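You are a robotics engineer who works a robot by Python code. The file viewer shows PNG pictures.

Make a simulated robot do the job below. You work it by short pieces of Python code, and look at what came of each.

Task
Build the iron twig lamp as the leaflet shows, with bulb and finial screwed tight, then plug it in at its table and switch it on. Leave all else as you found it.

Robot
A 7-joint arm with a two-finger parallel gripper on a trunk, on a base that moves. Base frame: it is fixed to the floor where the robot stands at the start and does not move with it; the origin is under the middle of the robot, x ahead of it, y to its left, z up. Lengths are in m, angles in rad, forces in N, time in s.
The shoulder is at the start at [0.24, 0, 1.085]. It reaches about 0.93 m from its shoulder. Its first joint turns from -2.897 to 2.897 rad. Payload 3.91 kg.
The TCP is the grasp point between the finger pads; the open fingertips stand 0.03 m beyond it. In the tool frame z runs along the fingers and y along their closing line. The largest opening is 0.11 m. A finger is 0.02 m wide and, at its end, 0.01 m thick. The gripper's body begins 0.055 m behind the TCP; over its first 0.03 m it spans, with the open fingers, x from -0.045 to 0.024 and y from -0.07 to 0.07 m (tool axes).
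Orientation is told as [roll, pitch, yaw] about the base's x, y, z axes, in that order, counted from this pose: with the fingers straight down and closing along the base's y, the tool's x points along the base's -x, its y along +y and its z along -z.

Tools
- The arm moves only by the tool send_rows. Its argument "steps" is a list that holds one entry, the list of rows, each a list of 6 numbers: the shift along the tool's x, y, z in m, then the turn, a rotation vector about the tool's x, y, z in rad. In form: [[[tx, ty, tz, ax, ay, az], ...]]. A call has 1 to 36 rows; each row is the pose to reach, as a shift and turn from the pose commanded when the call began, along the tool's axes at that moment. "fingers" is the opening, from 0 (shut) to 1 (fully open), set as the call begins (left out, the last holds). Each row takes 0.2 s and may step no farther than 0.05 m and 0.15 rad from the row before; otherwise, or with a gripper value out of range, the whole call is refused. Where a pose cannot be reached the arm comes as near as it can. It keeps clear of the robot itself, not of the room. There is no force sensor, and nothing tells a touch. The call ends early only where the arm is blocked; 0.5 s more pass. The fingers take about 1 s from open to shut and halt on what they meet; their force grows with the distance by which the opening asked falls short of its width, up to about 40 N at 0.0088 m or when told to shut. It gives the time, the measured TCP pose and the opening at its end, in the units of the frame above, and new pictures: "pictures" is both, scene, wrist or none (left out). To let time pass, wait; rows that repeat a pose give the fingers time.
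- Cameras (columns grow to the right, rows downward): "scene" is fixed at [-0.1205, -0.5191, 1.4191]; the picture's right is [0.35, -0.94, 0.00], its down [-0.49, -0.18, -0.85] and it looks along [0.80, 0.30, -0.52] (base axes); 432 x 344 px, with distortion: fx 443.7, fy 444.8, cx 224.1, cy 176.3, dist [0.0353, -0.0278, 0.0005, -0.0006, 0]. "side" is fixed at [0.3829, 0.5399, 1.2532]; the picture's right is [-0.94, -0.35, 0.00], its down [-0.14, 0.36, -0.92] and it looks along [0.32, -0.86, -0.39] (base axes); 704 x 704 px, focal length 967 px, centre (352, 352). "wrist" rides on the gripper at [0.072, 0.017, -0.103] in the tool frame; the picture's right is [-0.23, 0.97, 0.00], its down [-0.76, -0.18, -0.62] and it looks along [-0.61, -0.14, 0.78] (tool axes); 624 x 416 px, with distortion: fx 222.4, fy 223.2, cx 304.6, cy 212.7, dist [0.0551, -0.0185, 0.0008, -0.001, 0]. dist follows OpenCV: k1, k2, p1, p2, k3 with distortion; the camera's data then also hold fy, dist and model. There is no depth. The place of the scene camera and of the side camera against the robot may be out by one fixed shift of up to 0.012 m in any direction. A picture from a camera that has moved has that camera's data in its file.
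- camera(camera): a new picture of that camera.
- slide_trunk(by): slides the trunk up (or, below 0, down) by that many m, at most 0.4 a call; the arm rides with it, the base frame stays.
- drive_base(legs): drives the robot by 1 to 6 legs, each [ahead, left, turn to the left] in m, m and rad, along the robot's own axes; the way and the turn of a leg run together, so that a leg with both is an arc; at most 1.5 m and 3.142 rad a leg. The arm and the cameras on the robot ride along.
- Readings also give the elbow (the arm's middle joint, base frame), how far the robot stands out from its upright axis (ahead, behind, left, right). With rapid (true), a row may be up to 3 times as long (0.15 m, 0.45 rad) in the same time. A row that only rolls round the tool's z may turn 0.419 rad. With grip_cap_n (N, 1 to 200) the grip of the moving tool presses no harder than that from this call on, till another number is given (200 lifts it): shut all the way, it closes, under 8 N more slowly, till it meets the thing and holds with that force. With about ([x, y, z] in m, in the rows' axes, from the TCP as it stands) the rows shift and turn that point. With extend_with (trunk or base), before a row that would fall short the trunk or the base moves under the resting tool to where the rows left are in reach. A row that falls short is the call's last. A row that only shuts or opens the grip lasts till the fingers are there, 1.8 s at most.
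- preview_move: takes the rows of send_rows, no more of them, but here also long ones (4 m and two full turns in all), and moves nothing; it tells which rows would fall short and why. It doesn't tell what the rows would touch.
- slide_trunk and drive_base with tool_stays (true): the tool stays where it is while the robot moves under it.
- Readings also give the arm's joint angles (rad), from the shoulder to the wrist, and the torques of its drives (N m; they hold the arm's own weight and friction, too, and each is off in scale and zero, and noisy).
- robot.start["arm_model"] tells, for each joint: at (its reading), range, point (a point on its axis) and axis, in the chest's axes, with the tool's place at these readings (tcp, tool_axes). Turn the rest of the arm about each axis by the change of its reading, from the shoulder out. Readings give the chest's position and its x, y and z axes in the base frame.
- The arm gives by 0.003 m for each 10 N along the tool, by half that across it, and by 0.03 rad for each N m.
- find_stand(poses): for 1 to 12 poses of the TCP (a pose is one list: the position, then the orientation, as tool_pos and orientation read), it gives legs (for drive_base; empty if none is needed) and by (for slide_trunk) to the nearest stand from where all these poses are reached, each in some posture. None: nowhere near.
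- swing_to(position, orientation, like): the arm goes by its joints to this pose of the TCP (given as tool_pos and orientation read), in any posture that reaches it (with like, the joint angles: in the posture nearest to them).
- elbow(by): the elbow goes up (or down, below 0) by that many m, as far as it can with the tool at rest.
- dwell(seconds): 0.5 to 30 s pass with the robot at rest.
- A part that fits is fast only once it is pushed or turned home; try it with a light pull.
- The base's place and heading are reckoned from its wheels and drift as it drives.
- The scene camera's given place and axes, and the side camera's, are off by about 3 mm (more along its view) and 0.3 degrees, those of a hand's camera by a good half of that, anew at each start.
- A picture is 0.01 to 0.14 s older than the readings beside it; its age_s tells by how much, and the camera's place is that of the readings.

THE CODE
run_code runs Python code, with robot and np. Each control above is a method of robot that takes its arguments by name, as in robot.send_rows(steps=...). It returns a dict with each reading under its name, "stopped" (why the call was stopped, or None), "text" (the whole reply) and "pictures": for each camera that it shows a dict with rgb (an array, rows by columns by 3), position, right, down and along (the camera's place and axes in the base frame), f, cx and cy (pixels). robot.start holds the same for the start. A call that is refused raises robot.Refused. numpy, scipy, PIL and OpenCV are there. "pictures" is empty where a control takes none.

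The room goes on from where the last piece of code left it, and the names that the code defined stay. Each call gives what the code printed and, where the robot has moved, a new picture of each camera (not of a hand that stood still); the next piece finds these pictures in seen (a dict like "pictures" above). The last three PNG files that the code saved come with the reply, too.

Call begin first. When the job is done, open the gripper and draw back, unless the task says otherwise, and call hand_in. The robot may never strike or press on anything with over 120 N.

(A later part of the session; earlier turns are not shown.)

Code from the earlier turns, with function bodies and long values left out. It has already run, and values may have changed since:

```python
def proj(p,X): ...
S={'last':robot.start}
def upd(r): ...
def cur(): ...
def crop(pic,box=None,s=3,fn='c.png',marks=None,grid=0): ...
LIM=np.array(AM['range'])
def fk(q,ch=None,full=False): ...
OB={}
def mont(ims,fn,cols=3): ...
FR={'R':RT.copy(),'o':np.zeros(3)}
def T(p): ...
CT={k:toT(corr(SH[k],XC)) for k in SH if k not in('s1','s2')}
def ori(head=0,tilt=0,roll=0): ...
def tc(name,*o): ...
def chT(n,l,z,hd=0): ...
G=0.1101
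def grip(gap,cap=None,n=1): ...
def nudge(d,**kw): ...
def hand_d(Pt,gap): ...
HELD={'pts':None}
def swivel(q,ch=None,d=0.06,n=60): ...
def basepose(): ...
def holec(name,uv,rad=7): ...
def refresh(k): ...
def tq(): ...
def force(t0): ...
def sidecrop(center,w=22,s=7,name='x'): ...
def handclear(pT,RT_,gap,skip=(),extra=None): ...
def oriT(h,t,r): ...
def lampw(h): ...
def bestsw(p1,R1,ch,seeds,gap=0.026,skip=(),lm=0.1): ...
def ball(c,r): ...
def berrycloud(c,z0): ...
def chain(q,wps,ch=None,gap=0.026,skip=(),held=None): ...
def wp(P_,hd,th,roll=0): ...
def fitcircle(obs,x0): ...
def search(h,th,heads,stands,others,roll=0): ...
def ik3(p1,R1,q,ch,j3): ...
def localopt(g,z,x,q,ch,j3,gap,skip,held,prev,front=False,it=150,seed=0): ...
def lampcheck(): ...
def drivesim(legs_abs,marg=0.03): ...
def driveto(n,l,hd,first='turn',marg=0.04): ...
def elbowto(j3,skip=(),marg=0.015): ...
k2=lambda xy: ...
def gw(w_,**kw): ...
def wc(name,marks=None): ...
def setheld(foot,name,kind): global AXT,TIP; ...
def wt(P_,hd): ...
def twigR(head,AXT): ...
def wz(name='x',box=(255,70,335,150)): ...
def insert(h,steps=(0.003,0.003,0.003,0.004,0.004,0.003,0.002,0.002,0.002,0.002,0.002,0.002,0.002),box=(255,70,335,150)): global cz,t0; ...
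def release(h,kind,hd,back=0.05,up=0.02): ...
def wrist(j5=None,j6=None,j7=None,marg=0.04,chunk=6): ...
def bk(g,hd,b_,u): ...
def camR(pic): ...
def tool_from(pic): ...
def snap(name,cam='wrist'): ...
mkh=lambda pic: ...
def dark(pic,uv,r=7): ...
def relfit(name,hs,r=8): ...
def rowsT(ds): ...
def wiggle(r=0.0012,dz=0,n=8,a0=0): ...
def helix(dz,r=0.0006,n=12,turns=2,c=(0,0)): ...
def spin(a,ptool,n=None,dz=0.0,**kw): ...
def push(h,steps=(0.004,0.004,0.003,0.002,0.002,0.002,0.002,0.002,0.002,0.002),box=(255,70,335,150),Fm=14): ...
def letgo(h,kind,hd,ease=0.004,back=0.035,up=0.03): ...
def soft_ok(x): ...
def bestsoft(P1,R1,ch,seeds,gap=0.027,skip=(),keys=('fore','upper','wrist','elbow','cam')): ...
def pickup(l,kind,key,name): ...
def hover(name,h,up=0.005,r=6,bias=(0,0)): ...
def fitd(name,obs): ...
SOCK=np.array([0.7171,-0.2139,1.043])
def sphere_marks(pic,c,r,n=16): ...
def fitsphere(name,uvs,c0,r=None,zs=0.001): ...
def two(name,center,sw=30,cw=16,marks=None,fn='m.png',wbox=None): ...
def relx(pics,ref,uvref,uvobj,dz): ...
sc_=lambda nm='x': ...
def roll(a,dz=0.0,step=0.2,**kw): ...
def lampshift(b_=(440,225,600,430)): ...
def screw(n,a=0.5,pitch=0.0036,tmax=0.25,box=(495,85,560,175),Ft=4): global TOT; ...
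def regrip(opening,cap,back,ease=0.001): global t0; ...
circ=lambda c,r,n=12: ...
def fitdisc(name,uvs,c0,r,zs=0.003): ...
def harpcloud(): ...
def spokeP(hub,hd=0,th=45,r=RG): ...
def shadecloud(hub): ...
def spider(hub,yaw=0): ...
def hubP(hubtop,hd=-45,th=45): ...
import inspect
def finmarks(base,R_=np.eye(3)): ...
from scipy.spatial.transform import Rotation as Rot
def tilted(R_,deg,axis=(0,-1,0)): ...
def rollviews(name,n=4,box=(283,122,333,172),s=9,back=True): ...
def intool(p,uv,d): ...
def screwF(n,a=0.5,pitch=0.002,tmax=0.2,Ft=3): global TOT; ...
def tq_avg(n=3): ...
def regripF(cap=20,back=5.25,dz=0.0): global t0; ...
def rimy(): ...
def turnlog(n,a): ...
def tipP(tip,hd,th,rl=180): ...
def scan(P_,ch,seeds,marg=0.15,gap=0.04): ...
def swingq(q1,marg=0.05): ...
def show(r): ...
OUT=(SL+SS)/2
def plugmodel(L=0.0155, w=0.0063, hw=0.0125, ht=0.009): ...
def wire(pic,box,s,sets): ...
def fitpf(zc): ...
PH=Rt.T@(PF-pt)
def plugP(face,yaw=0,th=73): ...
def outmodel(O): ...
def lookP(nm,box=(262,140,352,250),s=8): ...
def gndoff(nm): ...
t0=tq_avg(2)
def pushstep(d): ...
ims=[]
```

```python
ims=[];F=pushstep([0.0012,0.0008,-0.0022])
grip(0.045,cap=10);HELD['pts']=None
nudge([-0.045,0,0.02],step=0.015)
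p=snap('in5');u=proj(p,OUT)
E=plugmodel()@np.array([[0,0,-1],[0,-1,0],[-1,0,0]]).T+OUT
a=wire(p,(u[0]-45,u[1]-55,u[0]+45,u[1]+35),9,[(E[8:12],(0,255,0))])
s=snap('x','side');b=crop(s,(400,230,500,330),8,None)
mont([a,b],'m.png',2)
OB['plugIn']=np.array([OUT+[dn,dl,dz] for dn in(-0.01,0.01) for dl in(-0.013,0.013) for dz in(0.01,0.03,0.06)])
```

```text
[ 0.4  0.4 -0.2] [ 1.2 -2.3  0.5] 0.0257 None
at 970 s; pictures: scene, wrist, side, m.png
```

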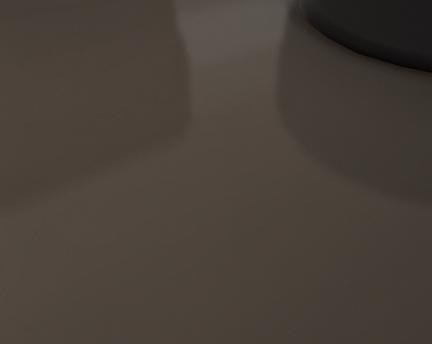

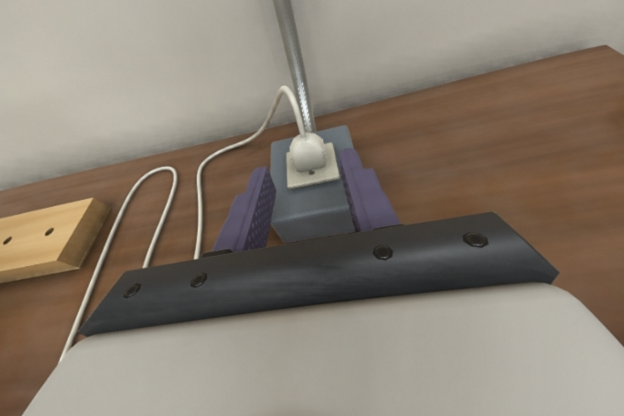

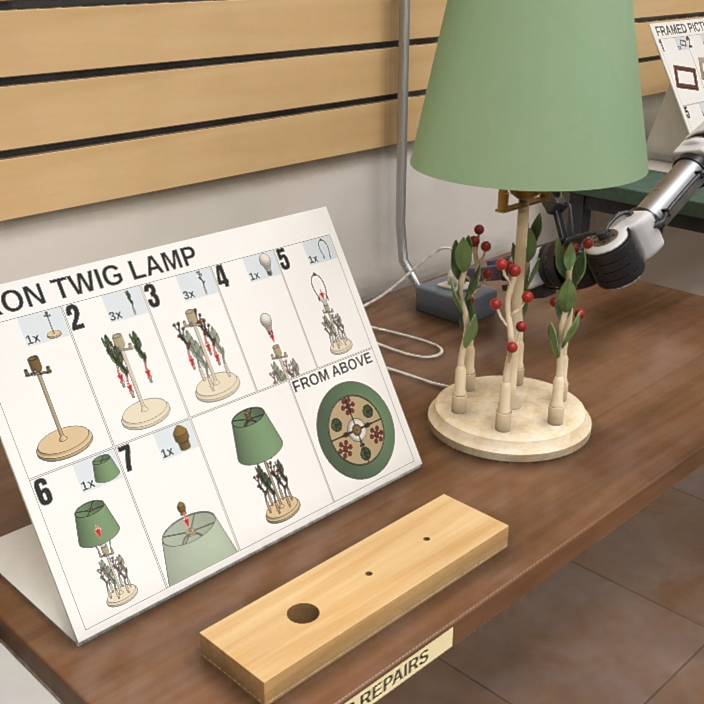

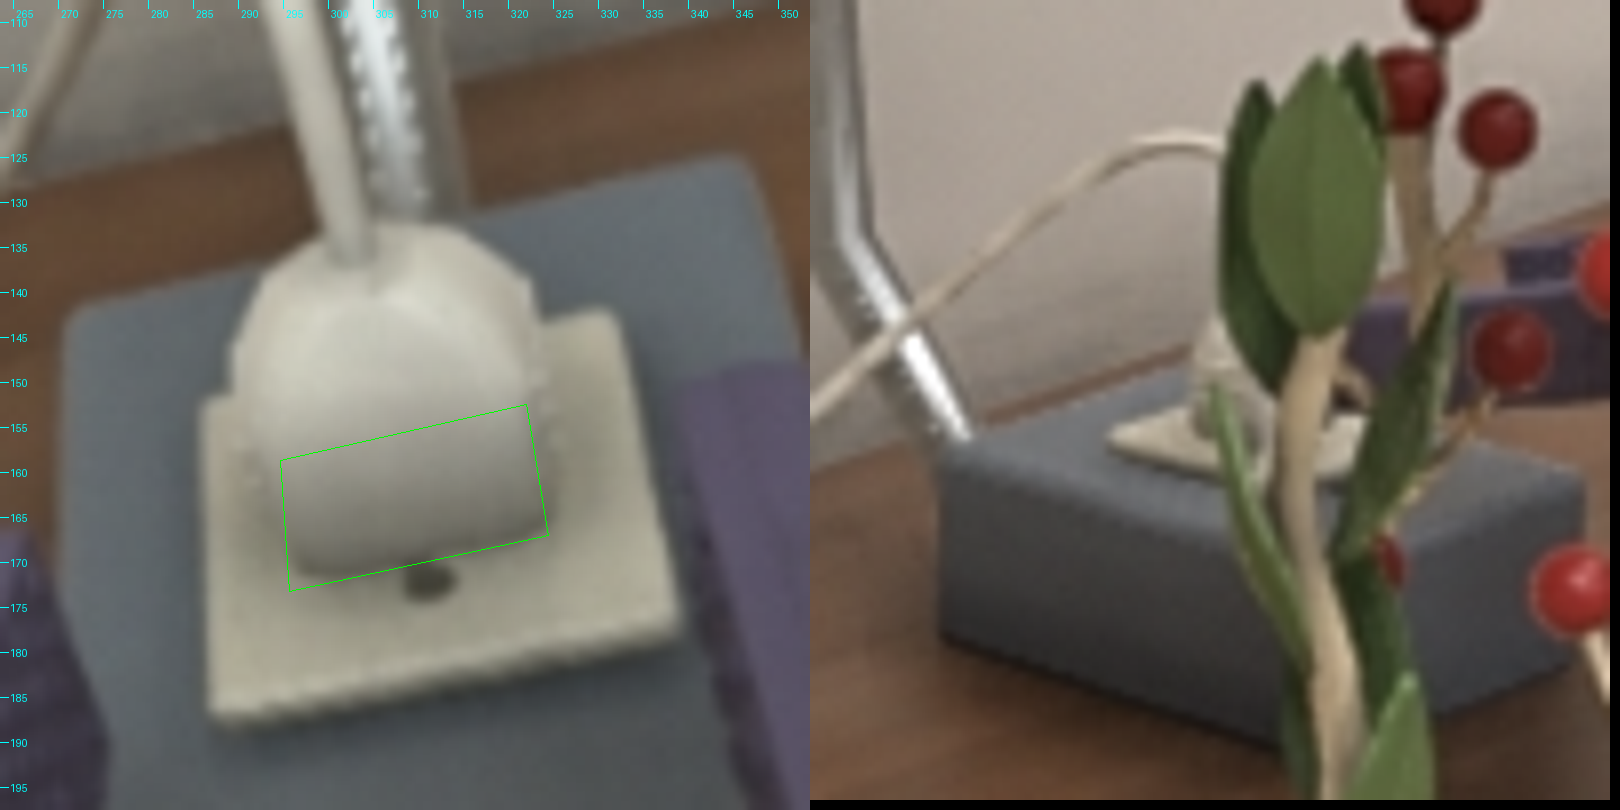

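```python
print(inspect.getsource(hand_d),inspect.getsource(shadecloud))
KN=np.array([0.674,-0.2115,1.008])
def knobP(tip,up=12,a=0,hd=0):
    """fingertips at tip, tool pointing up by `up`, camera below, whole hand turned by a (deg, clockwise seen from the robot) about the knob's axis"""
    R_=Rot.from_rotvec([np.radians(a),0,0]).as_matrix()@oriT(hd,90+up,0);return np.array(tip)-R_[:,2]*0.03,FR['R']@R_
q0=np.array(S['last']['joint angles']);print(q0)
seeds=[q0,np.array([1.2,1.5,-1.5,2.3,0.5,-1.3,1.5]),np.array([0.5,1.0,-1.5,2.3,-0.5,-1.3,1.5])]
for st in((-0.05,-0.05,1.16),(0.0,-0.25,1.16),(0.0,-0.45,1.16),(0.0,-0.6,1.16),(-0.05,-0.05,0.95),(0.0,-0.45,0.95),(0.0,-0.6,0.95),(0.0,-0.6,0.85,0.4)):
    ch=chT(*st);o=scan(knobP(KN),ch,seeds,0.2,0.016);o=[x for x in o if x[1][2]<0 and x[0][0]>0.03]
    if o:
        o.sort(key=lambda x:-np.minimum(x[1]-LIM[:,0],LIM[:,1]-x[1]).min());b=o[0];print(st,len(o),b[0],np.round(b[1],2),np.round(T(fk(b[1],ch,True)[2][3]),2))
    else: print(st,None)
```

```text
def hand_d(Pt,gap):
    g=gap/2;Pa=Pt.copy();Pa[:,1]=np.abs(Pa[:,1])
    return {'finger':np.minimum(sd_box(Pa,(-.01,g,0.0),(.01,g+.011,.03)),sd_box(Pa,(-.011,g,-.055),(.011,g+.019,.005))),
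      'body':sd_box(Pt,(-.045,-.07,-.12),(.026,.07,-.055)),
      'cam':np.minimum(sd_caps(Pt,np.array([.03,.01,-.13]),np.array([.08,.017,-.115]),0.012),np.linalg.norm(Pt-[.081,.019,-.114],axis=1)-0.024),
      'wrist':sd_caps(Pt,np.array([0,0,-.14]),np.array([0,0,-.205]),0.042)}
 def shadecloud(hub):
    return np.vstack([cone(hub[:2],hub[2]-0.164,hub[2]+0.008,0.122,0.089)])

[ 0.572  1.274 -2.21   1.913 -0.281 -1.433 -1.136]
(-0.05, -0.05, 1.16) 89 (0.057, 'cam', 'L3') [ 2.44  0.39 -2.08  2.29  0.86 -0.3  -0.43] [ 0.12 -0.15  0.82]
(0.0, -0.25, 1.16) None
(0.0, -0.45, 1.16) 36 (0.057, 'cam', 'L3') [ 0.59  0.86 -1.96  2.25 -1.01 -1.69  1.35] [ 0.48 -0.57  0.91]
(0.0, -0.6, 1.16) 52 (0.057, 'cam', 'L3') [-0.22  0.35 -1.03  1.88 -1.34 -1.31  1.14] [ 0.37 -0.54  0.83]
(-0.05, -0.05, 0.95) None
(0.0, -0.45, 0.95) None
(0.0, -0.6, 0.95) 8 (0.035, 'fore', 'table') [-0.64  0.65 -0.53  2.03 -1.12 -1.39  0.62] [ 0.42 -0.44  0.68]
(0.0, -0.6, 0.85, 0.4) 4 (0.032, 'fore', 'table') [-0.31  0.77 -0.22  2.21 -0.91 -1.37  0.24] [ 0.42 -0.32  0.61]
at 970 s; pictures: none, as the robot has not moved
```

```python
gw(([0.86,-0.53,0.90],ori(0,70,180)))
driveto(0.02,-0.60,basepose()[2])
q0=np.array(S['last']['joint angles']);print(q0,T(cur()[0]))
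wps=[([0.68,-0.50,0.93],ori(15,78,130)),([0.60,-0.45,0.93],ori(30,88,60)),([0.54,-0.36,0.94],ori(25,98,10)),knobP(KN+[-0.11,-0.03,-0.035],12,0,10),knobP(KN+[-0.06,0,-0.015]),knobP(KN),knobP(KN,12,-45),knobP(KN,12,45)]
Q=chain(q0,wps,gap=0.02)
```

```text
[ 0.859 -0.528  0.9  ] [0.819, 1.463, -2.204, 2.372, -0.194, -1.546, -1.216] {}
drive clearance {}
drive None [ 0.021 -0.6   -0.013]
[ 0.819  1.463 -2.204  2.37  -0.195 -1.546 -1.216] [ 0.7144 -0.5133  0.899 ]
ok   [ 0.68 -0.5   0.93] [ 0.61  1.82 -2.49  2.49 -0.39 -1.56 -1.69] elb [ 0.57 -0.79  1.23] {}
FAIL [ 0.6  -0.45  0.93] [ 0.58  1.72 -2.55  2.55 -0.73 -1.57 -2.98] elb [ 0.58 -0.79  1.19] {}
FAIL [ 0.54 -0.36  0.94] [-0.62  2.13 -2.55  2.55  0.73 -1.99 -2.98] elb [ 0.52 -0.41  1.33] {}
FAIL [ 0.535 -0.247  0.967] [-0.87  2.12 -2.55  2.33  1.11 -1.99 -2.98] elb [ 0.46 -0.35  1.33] {}
FAIL [ 0.585 -0.212  0.987] [-0.8   2.09 -2.55  2.19  1.12 -1.99 -2.98] elb [ 0.48 -0.36  1.32] {'finger': (0.032, 'shadeL')}
FAIL [ 0.645 -0.212  1.002] [-0.68  2.09 -2.55  2.16  0.99 -1.99 -2.98] elb [ 0.51 -0.39  1.32] {'finger': (0.005, 'shadeL')}
FAIL [ 0.645 -0.216  1.004] [-1.    2.14 -2.55  2.43  1.49 -1.99 -2.98] elb [ 0.42 -0.33  1.34] {'finger': (0.007, 'shadeL')}
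FAIL [ 0.645 -0.207  1.004] [-0.68  1.98 -2.55  1.82  0.87 -1.99 -2.85] elb [ 0.52 -0.38  1.28] {'finger': (-0.005, 'lamp'), 'body': (0.001, 'shadeL')}
at 973 s; pictures: scene, wrist, side
```

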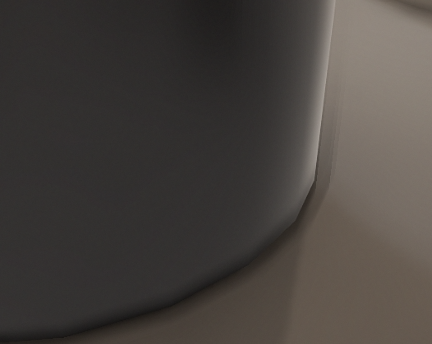

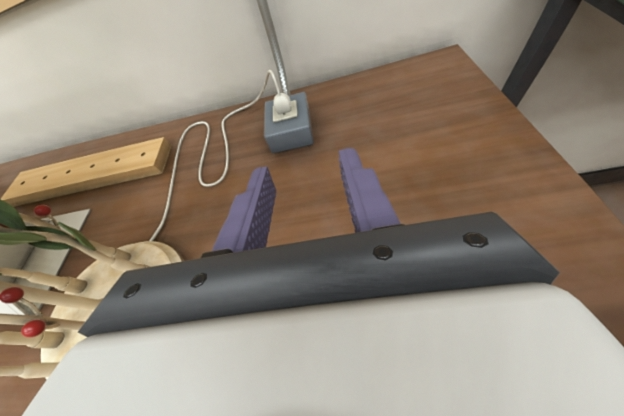

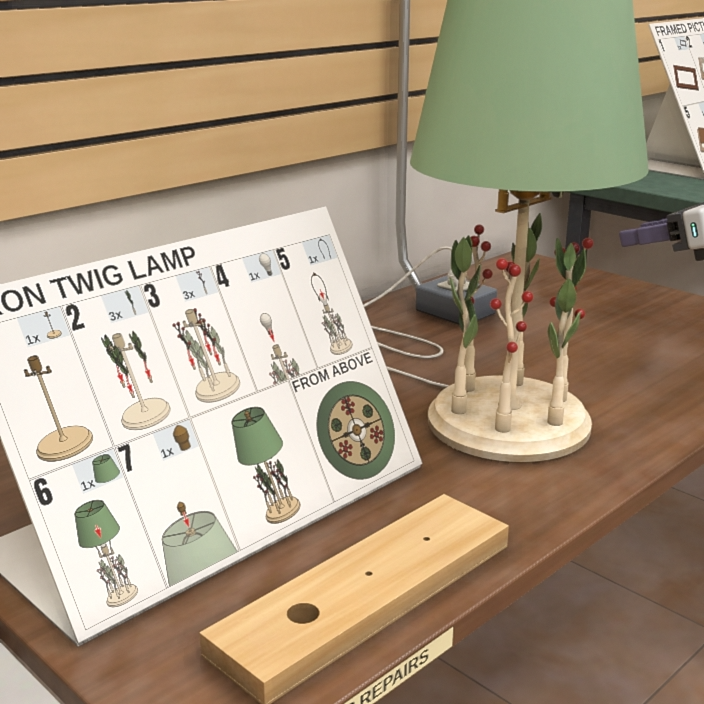

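```python
wps=[([0.70,-0.47,0.93],ori(15,78,240)),([0.62,-0.41,0.94],ori(28,88,300)),([0.56,-0.33,0.95],ori(22,98,350)),knobP(KN+[-0.11,-0.03,-0.035],12,0,10),knobP(KN+[-0.06,0,-0.015]),knobP(KN),knobP(KN,12,-45),knobP(KN,12,45)]
Q=chain(q0,wps,gap=0.02)
print([ (np.round(x,2).tolist(),np.round(T(fk(x,None,True)[2][3]),2).tolist()) for x in swivel(Q[5],None,0.25,12)])
```

```text
ok   [ 0.7  -0.47  0.93] [ 1.09  1.14 -2.14  2.42 -0.48 -1.19 -0.59] elb [ 0.44 -0.88  1.  ] {}
ok   [ 0.62 -0.41  0.94] [ 1.46  0.8  -2.44  2.49 -0.8  -0.8   0.17] elb [ 0.31 -0.84  0.9 ] {}
ok   [ 0.56 -0.33  0.95] [ 1.17  0.59 -2.55  2.38 -1.26 -1.14  1.14] elb [ 0.35 -0.76  0.85] {}
ok   [ 0.535 -0.247  0.967] [ 1.08  0.16 -2.51  2.13 -1.55 -1.23  1.19] elb [ 0.3  -0.62  0.81] {}
ok   [ 0.585 -0.212  0.987] [ 1.17 -0.14 -2.4   1.94 -1.7  -1.13  1.15] elb [ 0.26 -0.52  0.81] {'finger': (0.029, 'shadeL')}
ok   [ 0.645 -0.212  1.002] [ 1.29 -0.24 -2.35  1.89 -1.67 -0.94  1.12] elb [ 0.26 -0.49  0.82] {'finger': (0.003, 'lamp'), 'body': (0.012, 'shadeL')}
ok   [ 0.645 -0.216  1.004] [ 1.27 -0.16 -2.33  2.02 -1.41 -0.87  0.17] elb [ 0.27 -0.52  0.81] {'finger': (-0.001, 'lamp'), 'body': (0.009, 'shadeL')}
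ok   [ 0.645 -0.207  1.004] [ 1.32 -0.36 -2.37  1.8  -1.76 -1.07  1.9 ] elb [ 0.25 -0.45  0.84] {'finger': (-0.001, 'lamp'), 'body': (0.01, 'shadeL')}
[([1.44, -0.21, -2.53, 1.89, -1.64, -0.99, 1.12], [0.27, -0.5, 0.82]), ([1.29, -0.24, -2.35, 1.89, -1.67, -0.94, 1.12], [0.26, -0.49, 0.82]), ([1.14, -0.29, -2.16, 1.89, -1.72, -0.89, 1.13], [0.24, -0.48, 0.83]), ([1.02, -0.35, -1.99, 1.89, -1.79, -0.81, 1.15], [0.22, -0.47, 0.83]), ([0.94, -0.45, -1.84, 1.89, -1.89, -0.71, 1.19], [0.2, -0.45, 0.85]), ([0.89, -0.55, -1.72, 1.89, -2.02, -0.61, 1.26], [0.17, -0.43, 0.86]), ([0.87, -0.66, -1.63, 1.89, -2.18, -0.52, 1.35], [0.15, -0.41, 0.88]), ([0.87, -0.74, -1.57, 1.89, -2.35, -0.46, 1.47], [0.14, -0.39, 0.9]), ([0.87, -0.82, -1.51, 1.89, -2.53, -0.41, 1.61], [0.13, -0.38, 0.92]), ([0.88, -0.88, -1.47, 1.89, -2.71, -0.37, 1.76], [0.12, -0.37, 0.94])]
at 973 s; pictures: none, as the robot has not moved
```

```python
gw(([0.80,-0.52,0.93],ori(0,75,180)))
show(roll(np.pi,step=0.3))
q0=np.array(S['last']['joint angles'])
wps=[([0.68,-0.43,0.93],ori(15,85,0)),([0.56,-0.33,0.95],ori(15,98,0)),knobP(KN+[-0.11,-0.02,-0.035],12,0,5),knobP(KN+[-0.06,0,-0.015]),knobP(KN),knobP(KN,12,-45),knobP(KN,12,45)]
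Q=chain(q0,wps,gap=0.02)
```

```text
[ 0.799 -0.521  0.93 ] [0.799, 1.52, -2.093, 2.19, -0.155, -1.375, -1.22] {}
None [1.285, 0.202, -1.651, 2.185, -0.342, -0.965, 0.497] [ 0.8   -0.519  0.931] [ 0.316 -0.661  0.814]
ok   [ 0.68 -0.43  0.93] [ 1.64  0.51 -2.4   2.39 -0.68 -0.84  0.93] elb [ 0.28 -0.76  0.84] {}
ok   [ 0.56 -0.33  0.95] [ 1.15  0.51 -2.55  2.34 -1.32 -1.25  1.27] elb [ 0.34 -0.73  0.84] {}
ok   [ 0.535 -0.234  0.967] [ 1.06  0.06 -2.48  2.05 -1.62 -1.27  1.18] elb [ 0.28 -0.59  0.81] {}
ok   [ 0.585 -0.212  0.987] [ 1.16 -0.14 -2.39  1.94 -1.7  -1.13  1.15] elb [ 0.26 -0.52  0.81] {'finger': (0.029, 'shadeL')}
ok   [ 0.645 -0.212  1.002] [ 1.28 -0.24 -2.34  1.89 -1.68 -0.94  1.12] elb [ 0.26 -0.49  0.82] {'finger': (0.003, 'lamp'), 'body': (0.012, 'shadeL')}
ok   [ 0.645 -0.216  1.004] [ 1.26 -0.16 -2.31  2.01 -1.41 -0.87  0.17] elb [ 0.27 -0.52  0.82] {'finger': (-0.001, 'lamp'), 'body': (0.009, 'shadeL')}
ok   [ 0.645 -0.207  1.004] [ 1.31 -0.36 -2.36  1.8  -1.76 -1.07  1.9 ] elb [ 0.25 -0.45  0.84] {'finger': (-0.001, 'lamp'), 'body': (0.01, 'shadeL')}
at 977 s; pictures: scene, wrist, side
```

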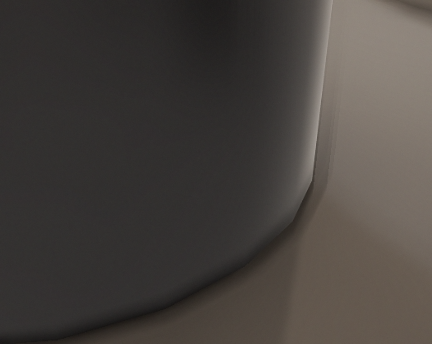

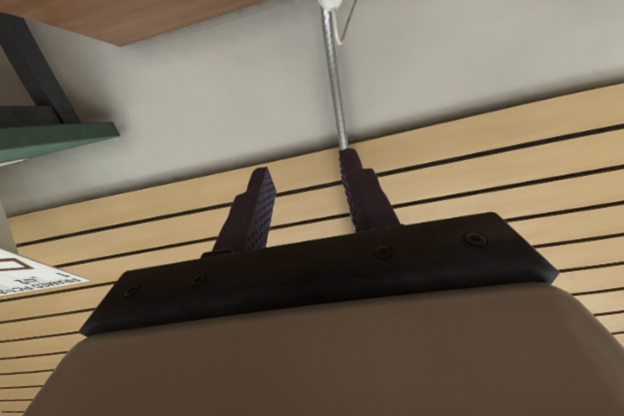

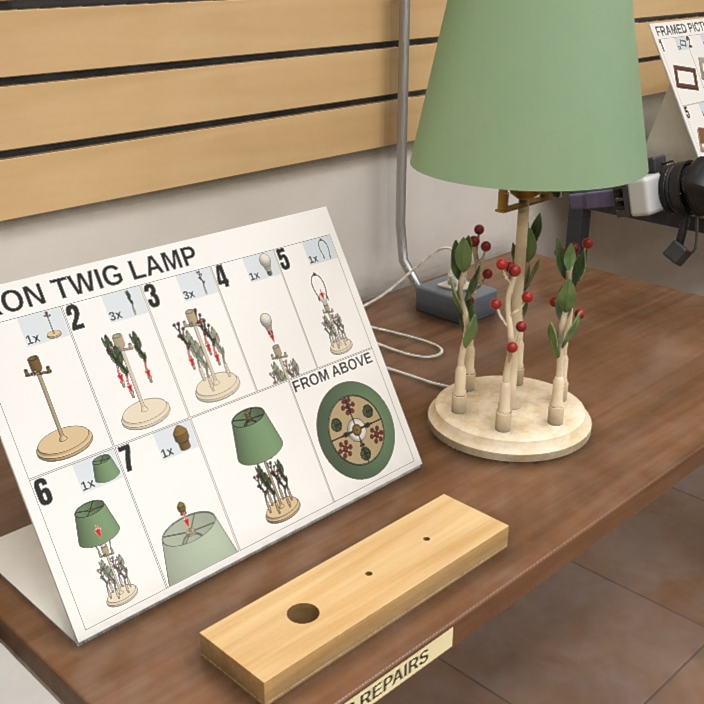

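```python
show(upd(robot.elbow(by=0.2)))
q0=np.array(S['last']['joint angles'])
Q=chain(q0,wps,gap=0.02)
```

```text
None [0.962, 1.171, -1.932, 2.182, -0.272, -1.292, 1.543] [ 0.801 -0.52   0.93 ] [ 0.475 -0.855  1.014]
ok   [ 0.68 -0.43  0.93] [ 0.93  1.1  -2.2   2.38 -0.69 -1.34  1.59] elb [ 0.47 -0.84  0.99] {}
ok   [ 0.56 -0.33  0.95] [ 0.61  0.8  -2.29  2.34 -1.15 -1.66  1.41] elb [ 0.48 -0.73  0.9 ] {}
ok   [ 0.535 -0.234  0.967] [ 0.14  0.44 -1.81  2.04 -1.38 -1.67  1.21] elb [ 0.41 -0.59  0.84] {}
ok   [ 0.585 -0.212  0.987] [-0.09  0.48 -1.49  1.93 -1.32 -1.66  1.19] elb [ 0.43 -0.56  0.85] {'finger': (0.029, 'shadeL')}
ok   [ 0.645 -0.212  1.002] [-0.07  0.55 -1.41  1.88 -1.21 -1.58  1.21] elb [ 0.46 -0.56  0.86] {'finger': (0.003, 'lamp'), 'body': (0.012, 'shadeL')}
ok   [ 0.645 -0.216  1.004] [ 0.09  0.63 -1.57  2.01 -1.04 -1.54  0.43] elb [ 0.48 -0.59  0.88] {'finger': (-0.001, 'lamp'), 'body': (0.009, 'shadeL')}
ok   [ 0.645 -0.207  1.004] [-0.28  0.54 -1.19  1.8  -1.24 -1.71  1.95] elb [ 0.45 -0.52  0.87] {'finger': (-0.001, 'lamp'), 'body': (0.01, 'shadeL')}
at 980 s; pictures: scene, wrist, side
```

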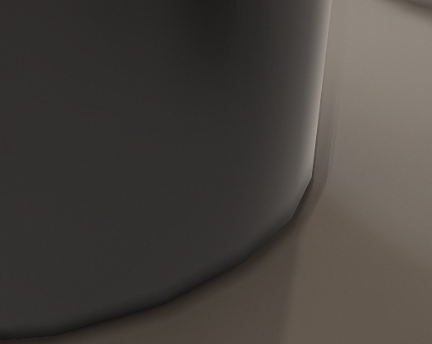

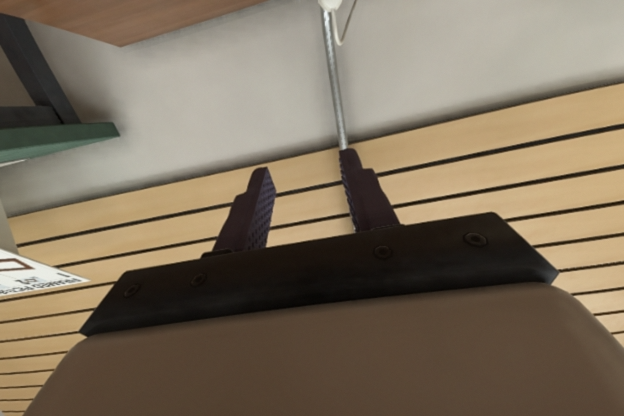

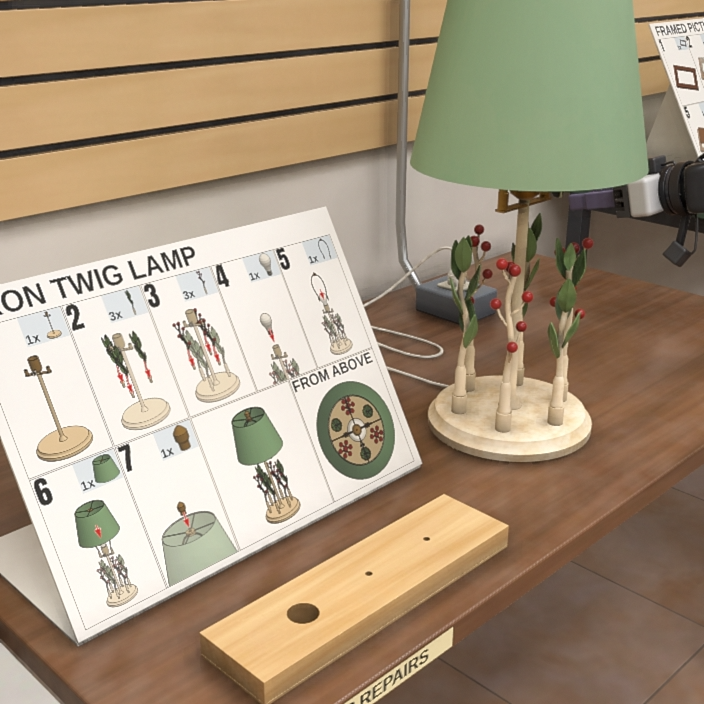

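```python
gw(wps[0],marg=0.035,fingers=0.03/G);gw(wps[1],marg=0.035);pa=snap('k0')
gw(wps[2],marg=0.035);pb=snap('k1')
ims=[]
for p in(pa,pb):
    u=proj(p,KN);ims.append(crop(p,(u[0]-75,u[1]-70,u[0]+75,u[1]+70),6,None,proj(p,np.array([KN,SOCK])),10))
mont(ims,'m.png',2)
```

```text
[ 0.679 -0.43   0.93 ] [0.939, 1.098, -2.208, 2.381, -0.689, -1.339, 1.587] {}
[ 0.561 -0.33   0.949] [0.611, 0.801, -2.295, 2.337, -1.154, -1.66, 1.415] {}
[ 0.535 -0.234  0.967] [0.143, 0.436, -1.813, 2.049, -1.377, -1.67, 1.204] {}
at 984 s; pictures: scene, wrist, side, m.png
```

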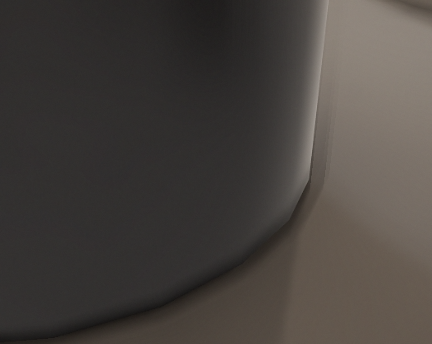

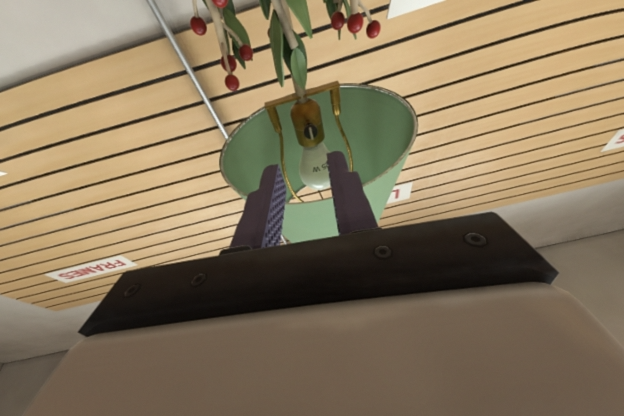

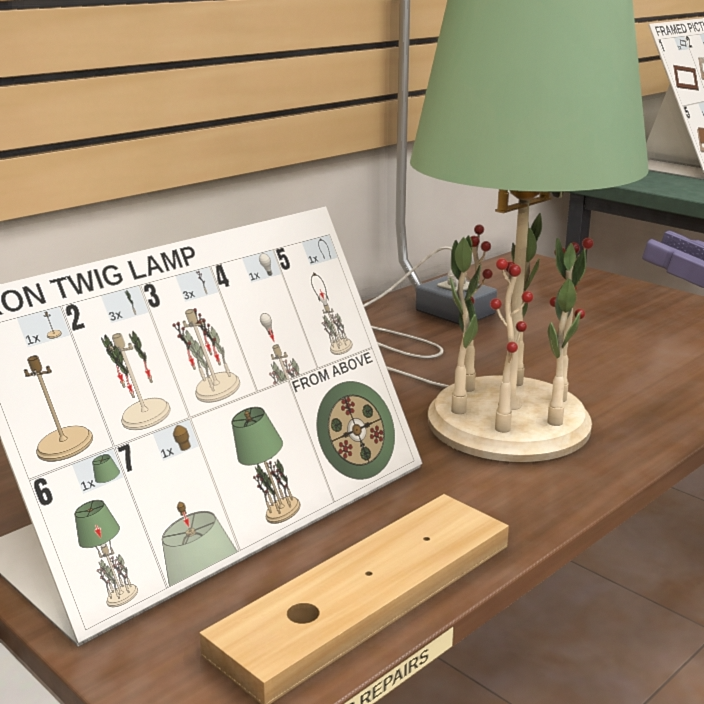

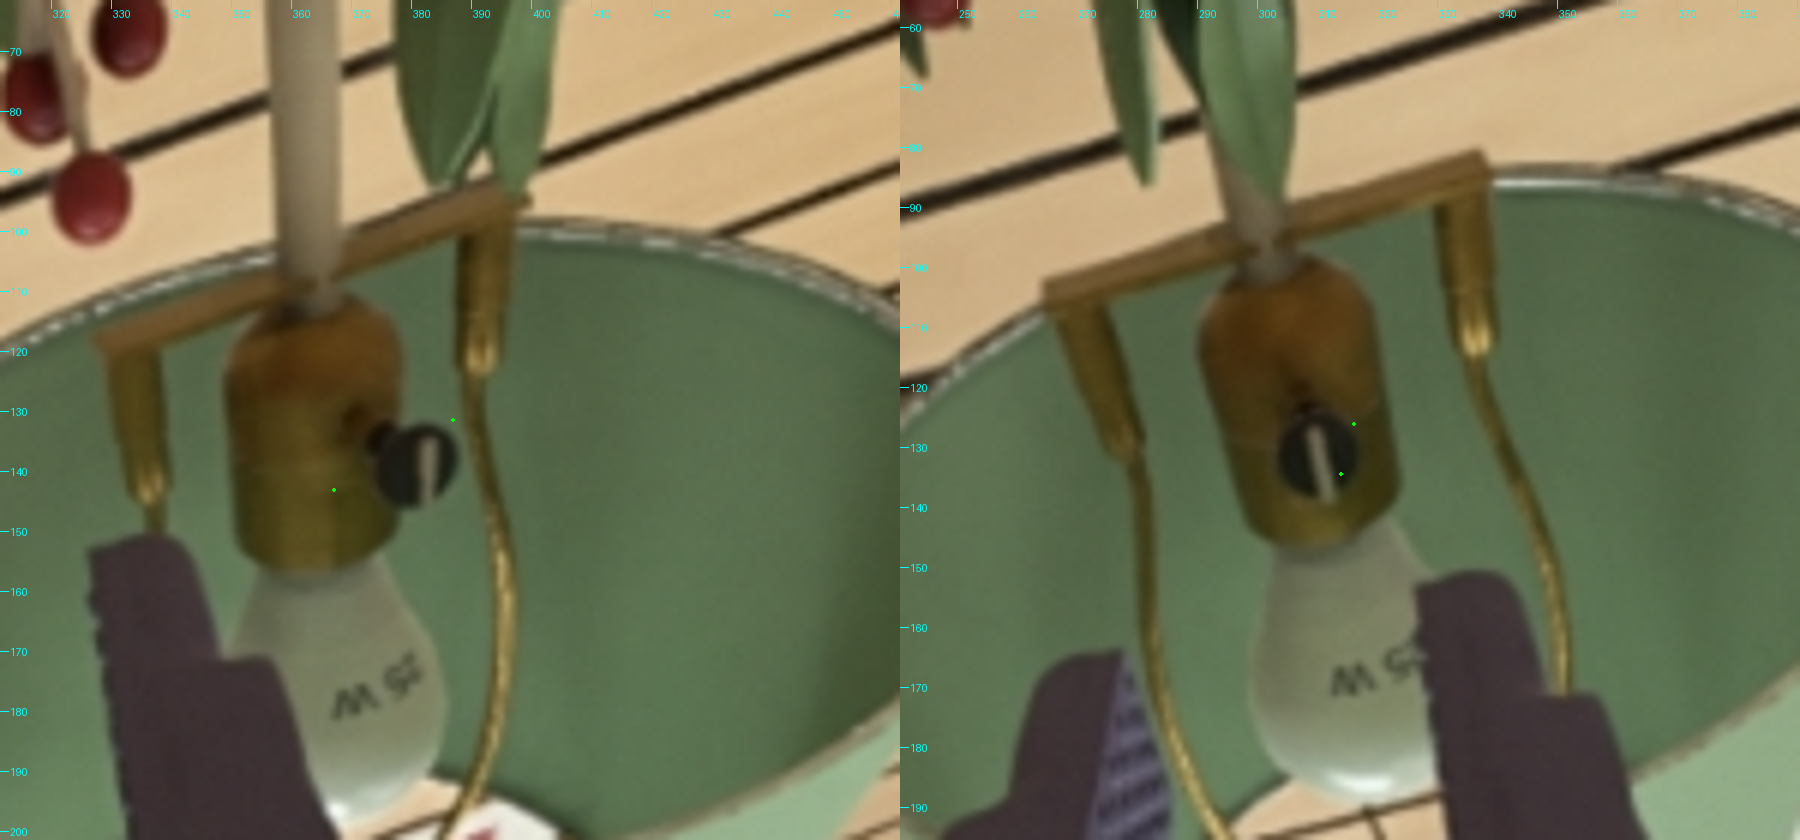

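```python
gw(knobP(KN+[-0.105,0.035,-0.01],5,0,-8),marg=0.02);pc=snap('k2')
gw(knobP(KN+[-0.07,-0.005,-0.025],12,0,0),marg=0.02);pd=snap('k3')
ims=[]
for p in(pc,pd):
    u=proj(p,KN);ims.append(crop(p,(u[0]-50,u[1]-45,u[0]+40,u[1]+50),10,None,None,5))
mont(ims,'m.png',2)
```

```text
[ 0.54  -0.173  0.995] [-0.553, 0.52, -1.14, 1.801, -1.314, -1.909, 1.1] {}
[ 0.573 -0.219  0.979] [-0.185, 0.208, -1.248, 1.943, -1.524, -1.426, 1.161] {}
at 986 s; pictures: scene, wrist, side, m.png
```

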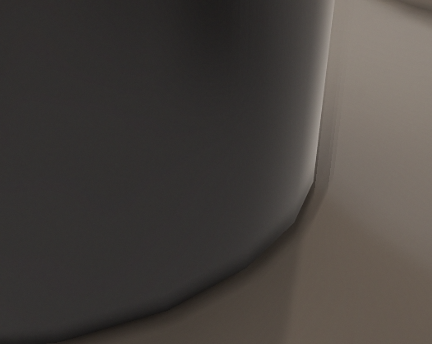

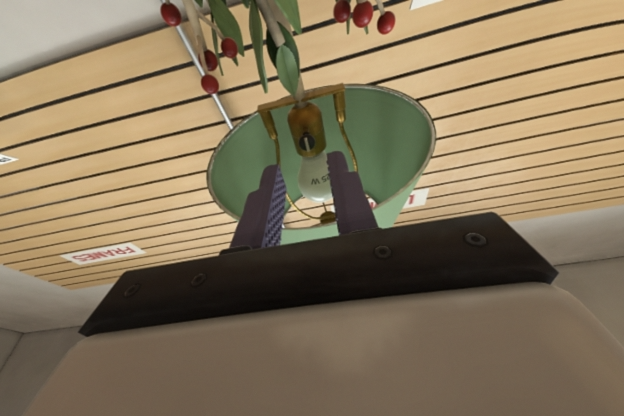

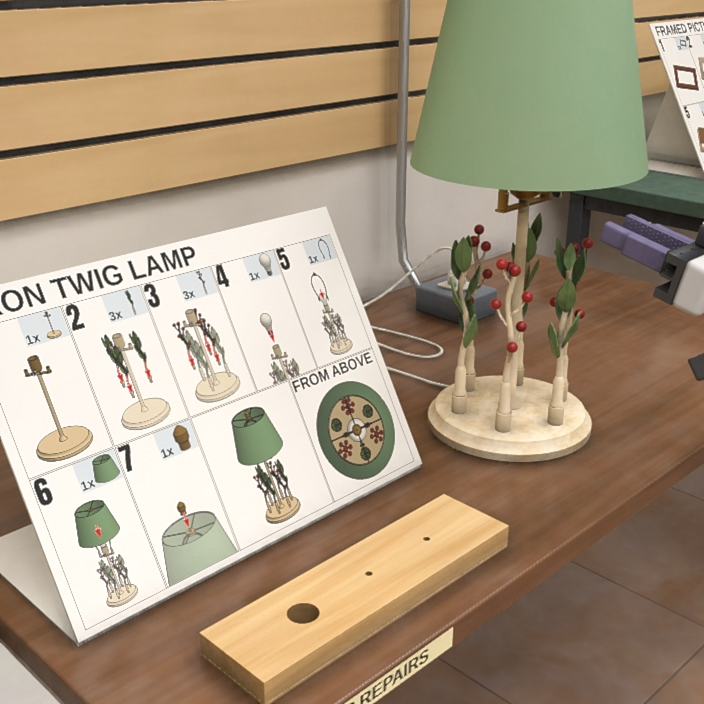

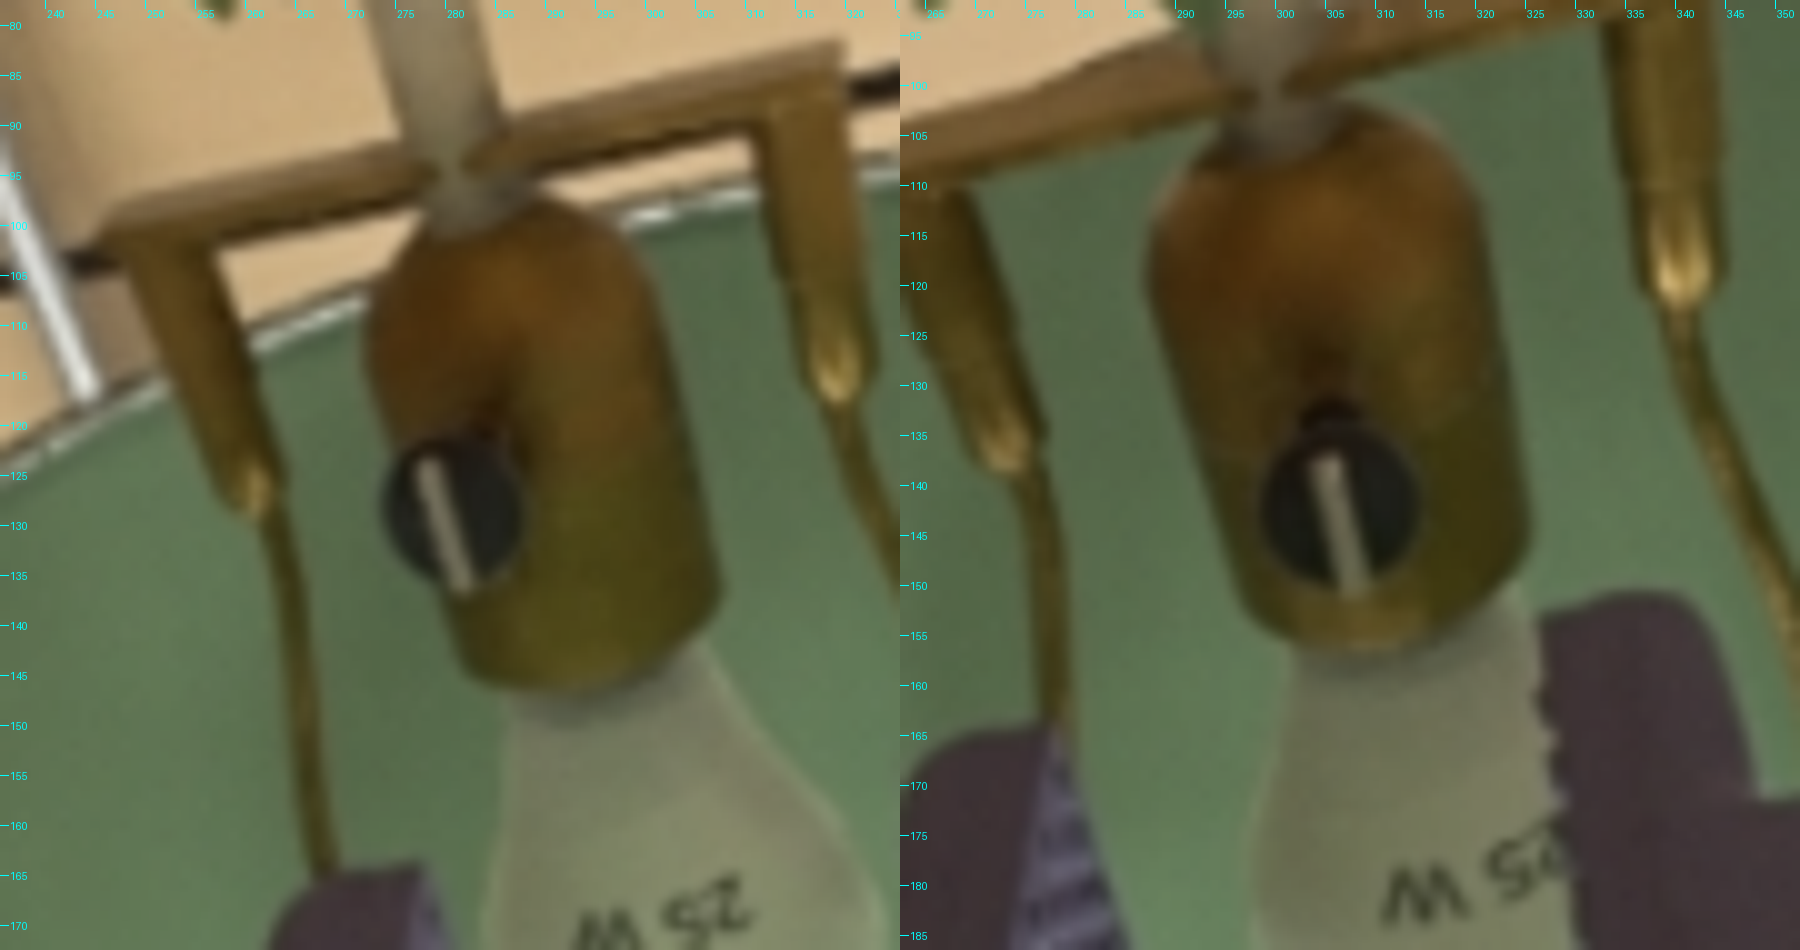

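```python
KF=tc('stripe',('k0',(382.8,140.0)),('k1',(310.7,132.7)),('k2',(280.0,130.0)),('k3',(306.5,144.0)))
cu1=tc('cup+l top',('k0',(391.7,124.2)),('k1',(336.5,114.8)),('k2',(319.3,117.5)),('k3',(340.6,122.0)))
cu2=tc('cup-l top',('k0',(336.5,145.0)),('k1',(278.5,132.5)),('k2',(261,129.3)),('k3',(273.5,138.5)))
print((cu1+cu2)/2,np.degrees(np.arctan2(*(cu1-cu2)[:2])))
def cylE(c,r,n0,n1):
    E=[]
    for n_ in(n0,n1):
        g=np.array([[c[0]+n_,c[1]+r*np.cos(a),c[2]+r*np.sin(a)] for a in np.arange(16)*np.pi/8]);E+=[(g[i],g[(i+1)%16]) for i in range(16)]
    return np.array(E)
ims=[]
for nm in('k0','k1','k2','k3'):
    p=CT[nm];u=proj(p,KF);ims.append(wire(p,(u[0]-20,u[1]-22,u[0]+20,u[1]+18),12,[(cylE(KF,0.0075,0.0005,0.0065),(0,255,0))]))
mont(ims,'m.png',4)
p=CT['k3'];c0=np.array([KF[0]+0.0435,KF[1],1.0295]);g=circ(c0,0.122,48)
wire(p,(190,60,460,260),5,[(np.array([(g[i],g[(i+1)%48]) for i in range(48)]),(255,0,0))]).save('c.png')
```

```text
stripe [ 0.6703 -0.2187  1.0122] [-0.2 -1.3] [0.3 0.5] [ 0.2 -0.3] [-0.3  1.3]
cup+l top [ 0.7136 -0.1817  1.0245] [-0.1 -1.7] [0.3 0.5] [0.1 0.1] [-0.4  1.5]
cup-l top [ 0.7145 -0.2575  1.0254] [-0.1 -0.9] [-0.   0.2] [ 0.2 -0.3] [0.  1.3]
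[ 0.714  -0.2196  1.0249] -0.6872578005100478
at 986 s; pictures: m.png, c.png
```

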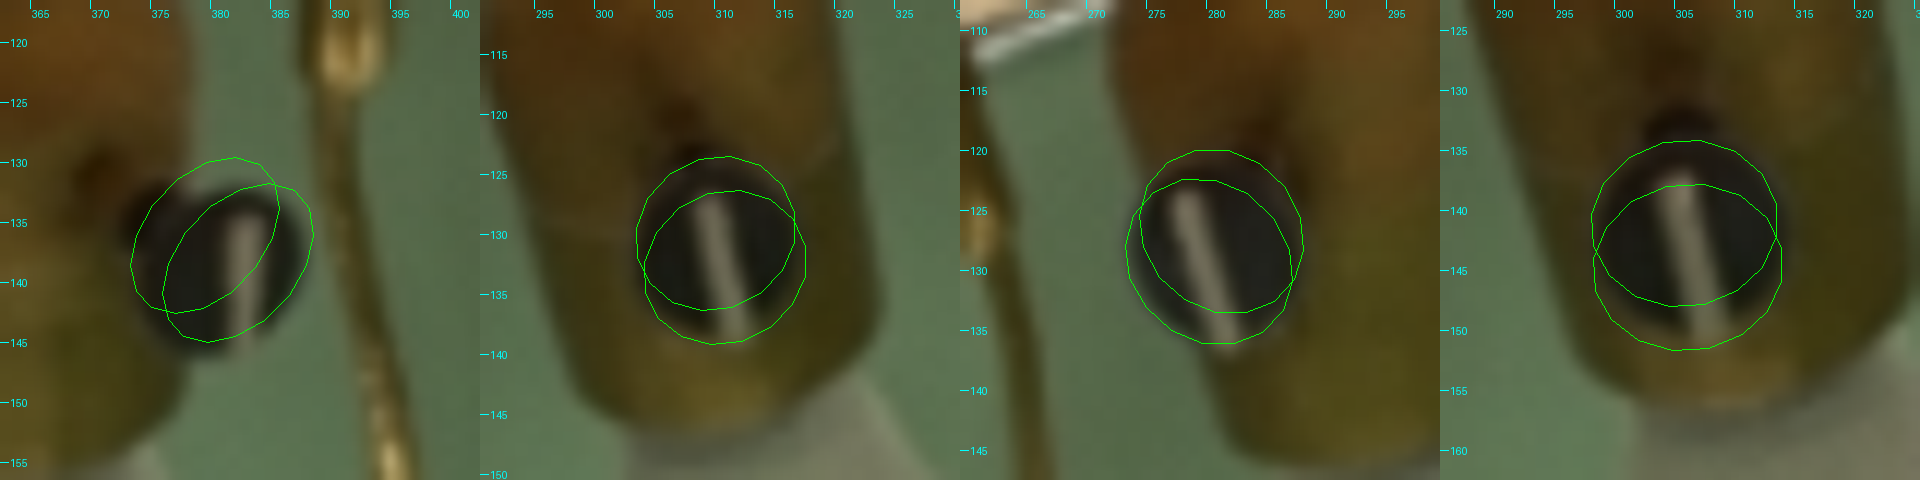

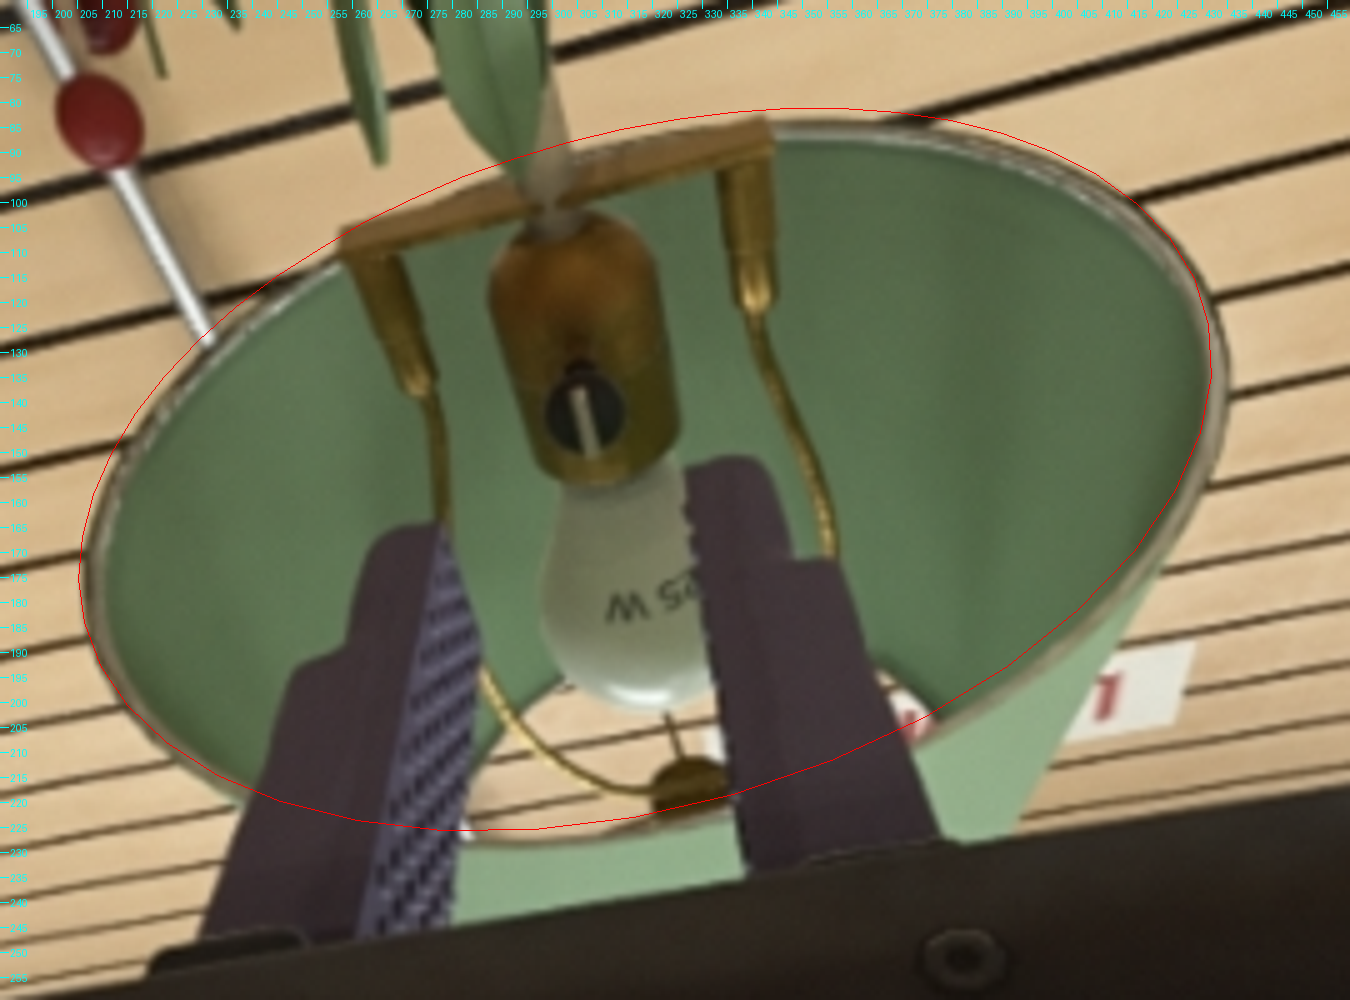

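```python
dL=np.array([-0.003,-0.006,0.003])
for k in('lamp','L3','T0','T1','T2','T4','T5','bulbL','harpL','finialL'): OB[k]=OB[k]+dL
OB['shadeL']=np.vstack([circ(np.array([0.714,-0.2196,1.0325+h]),0.1225-h*0.034/0.172,180) for h in np.r_[0:0.06:0.005,0.06:0.173:0.02]])
KC=np.array([0.6703,-0.2188,1.0113])
Ol=OB['lamp'];OB['lamp']=Ol[~((Ol[:,2]>0.995)&(Ol[:,0]<0.69))]
for up in(8,12,16,20,25):
  for dn in(0.007,0.010):
    out=[]
    for a in(-45,-22,0,22,45,60):
        P_,R_=knobP(KC+[dn,0,0],up,a);RT=FR['R'].T@R_;m={}
        for nm in('shadeL','L3','T4','T2','lamp'):
            for k,v in hand_d((OB[nm]-P_)@RT,0.024).items():
                if v.min()<m.get(k,(9,))[0]: m[k]=(round(float(v.min()),3),nm)
        out.append(min((v[0],k,v[1]) for k,v in m.items()))
    print(up,dn,out)
```

```text
8 0.007 [(0.0, 'finger', 'shadeL'), (0.003, 'body', 'shadeL'), (0.003, 'body', 'shadeL'), (0.003, 'body', 'shadeL'), (0.001, 'finger', 'shadeL'), (-0.001, 'finger', 'shadeL')]
8 0.01 [(-0.002, 'body', 'shadeL'), (-0.0, 'body', 'shadeL'), (0.0, 'body', 'shadeL'), (-0.0, 'body', 'shadeL'), (-0.001, 'body', 'shadeL'), (-0.002, 'body', 'shadeL')]
12 0.007 [(0.003, 'body', 'shadeL'), (0.005, 'body', 'shadeL'), (0.005, 'body', 'shadeL'), (0.005, 'body', 'shadeL'), (0.003, 'body', 'shadeL'), (-0.001, 'finger', 'shadeL')]
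12 0.01 [(-0.0, 'body', 'shadeL'), (0.002, 'body', 'shadeL'), (0.003, 'body', 'shadeL'), (0.002, 'body', 'shadeL'), (0.0, 'body', 'shadeL'), (-0.002, 'body', 'shadeL')]
16 0.007 [(0.004, 'body', 'shadeL'), (0.007, 'body', 'shadeL'), (0.008, 'body', 'shadeL'), (0.007, 'body', 'shadeL'), (0.004, 'body', 'shadeL'), (0.002, 'body', 'shadeL')]
16 0.01 [(0.001, 'body', 'shadeL'), (0.004, 'body', 'shadeL'), (0.005, 'body', 'shadeL'), (0.004, 'body', 'shadeL'), (0.002, 'body', 'shadeL'), (-0.001, 'body', 'shadeL')]
20 0.007 [(0.006, 'body', 'shadeL'), (0.01, 'body', 'shadeL'), (0.012, 'body', 'shadeL'), (0.01, 'body', 'shadeL'), (0.006, 'body', 'shadeL'), (0.003, 'body', 'shadeL')]
20 0.01 [(0.003, 'body', 'shadeL'), (0.007, 'body', 'shadeL'), (0.01, 'body', 'shadeL'), (0.007, 'body', 'shadeL'), (0.003, 'body', 'shadeL'), (-0.0, 'body', 'shadeL')]
25 0.007 [(0.007, 'body', 'shadeL'), (0.012, 'finger', 'lamp'), (0.014, 'finger', 'lamp'), (0.013, 'finger', 'lamp'), (0.008, 'body', 'shadeL'), (0.003, 'body', 'shadeL')]
25 0.01 [(0.005, 'body', 'shadeL'), (0.01, 'finger', 'lamp'), (0.011, 'finger', 'lamp'), (0.01, 'finger', 'lamp'), (0.005, 'body', 'shadeL'), (0.001, 'body', 'shadeL')]
at 986 s; pictures: none, as the robot has not moved
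```

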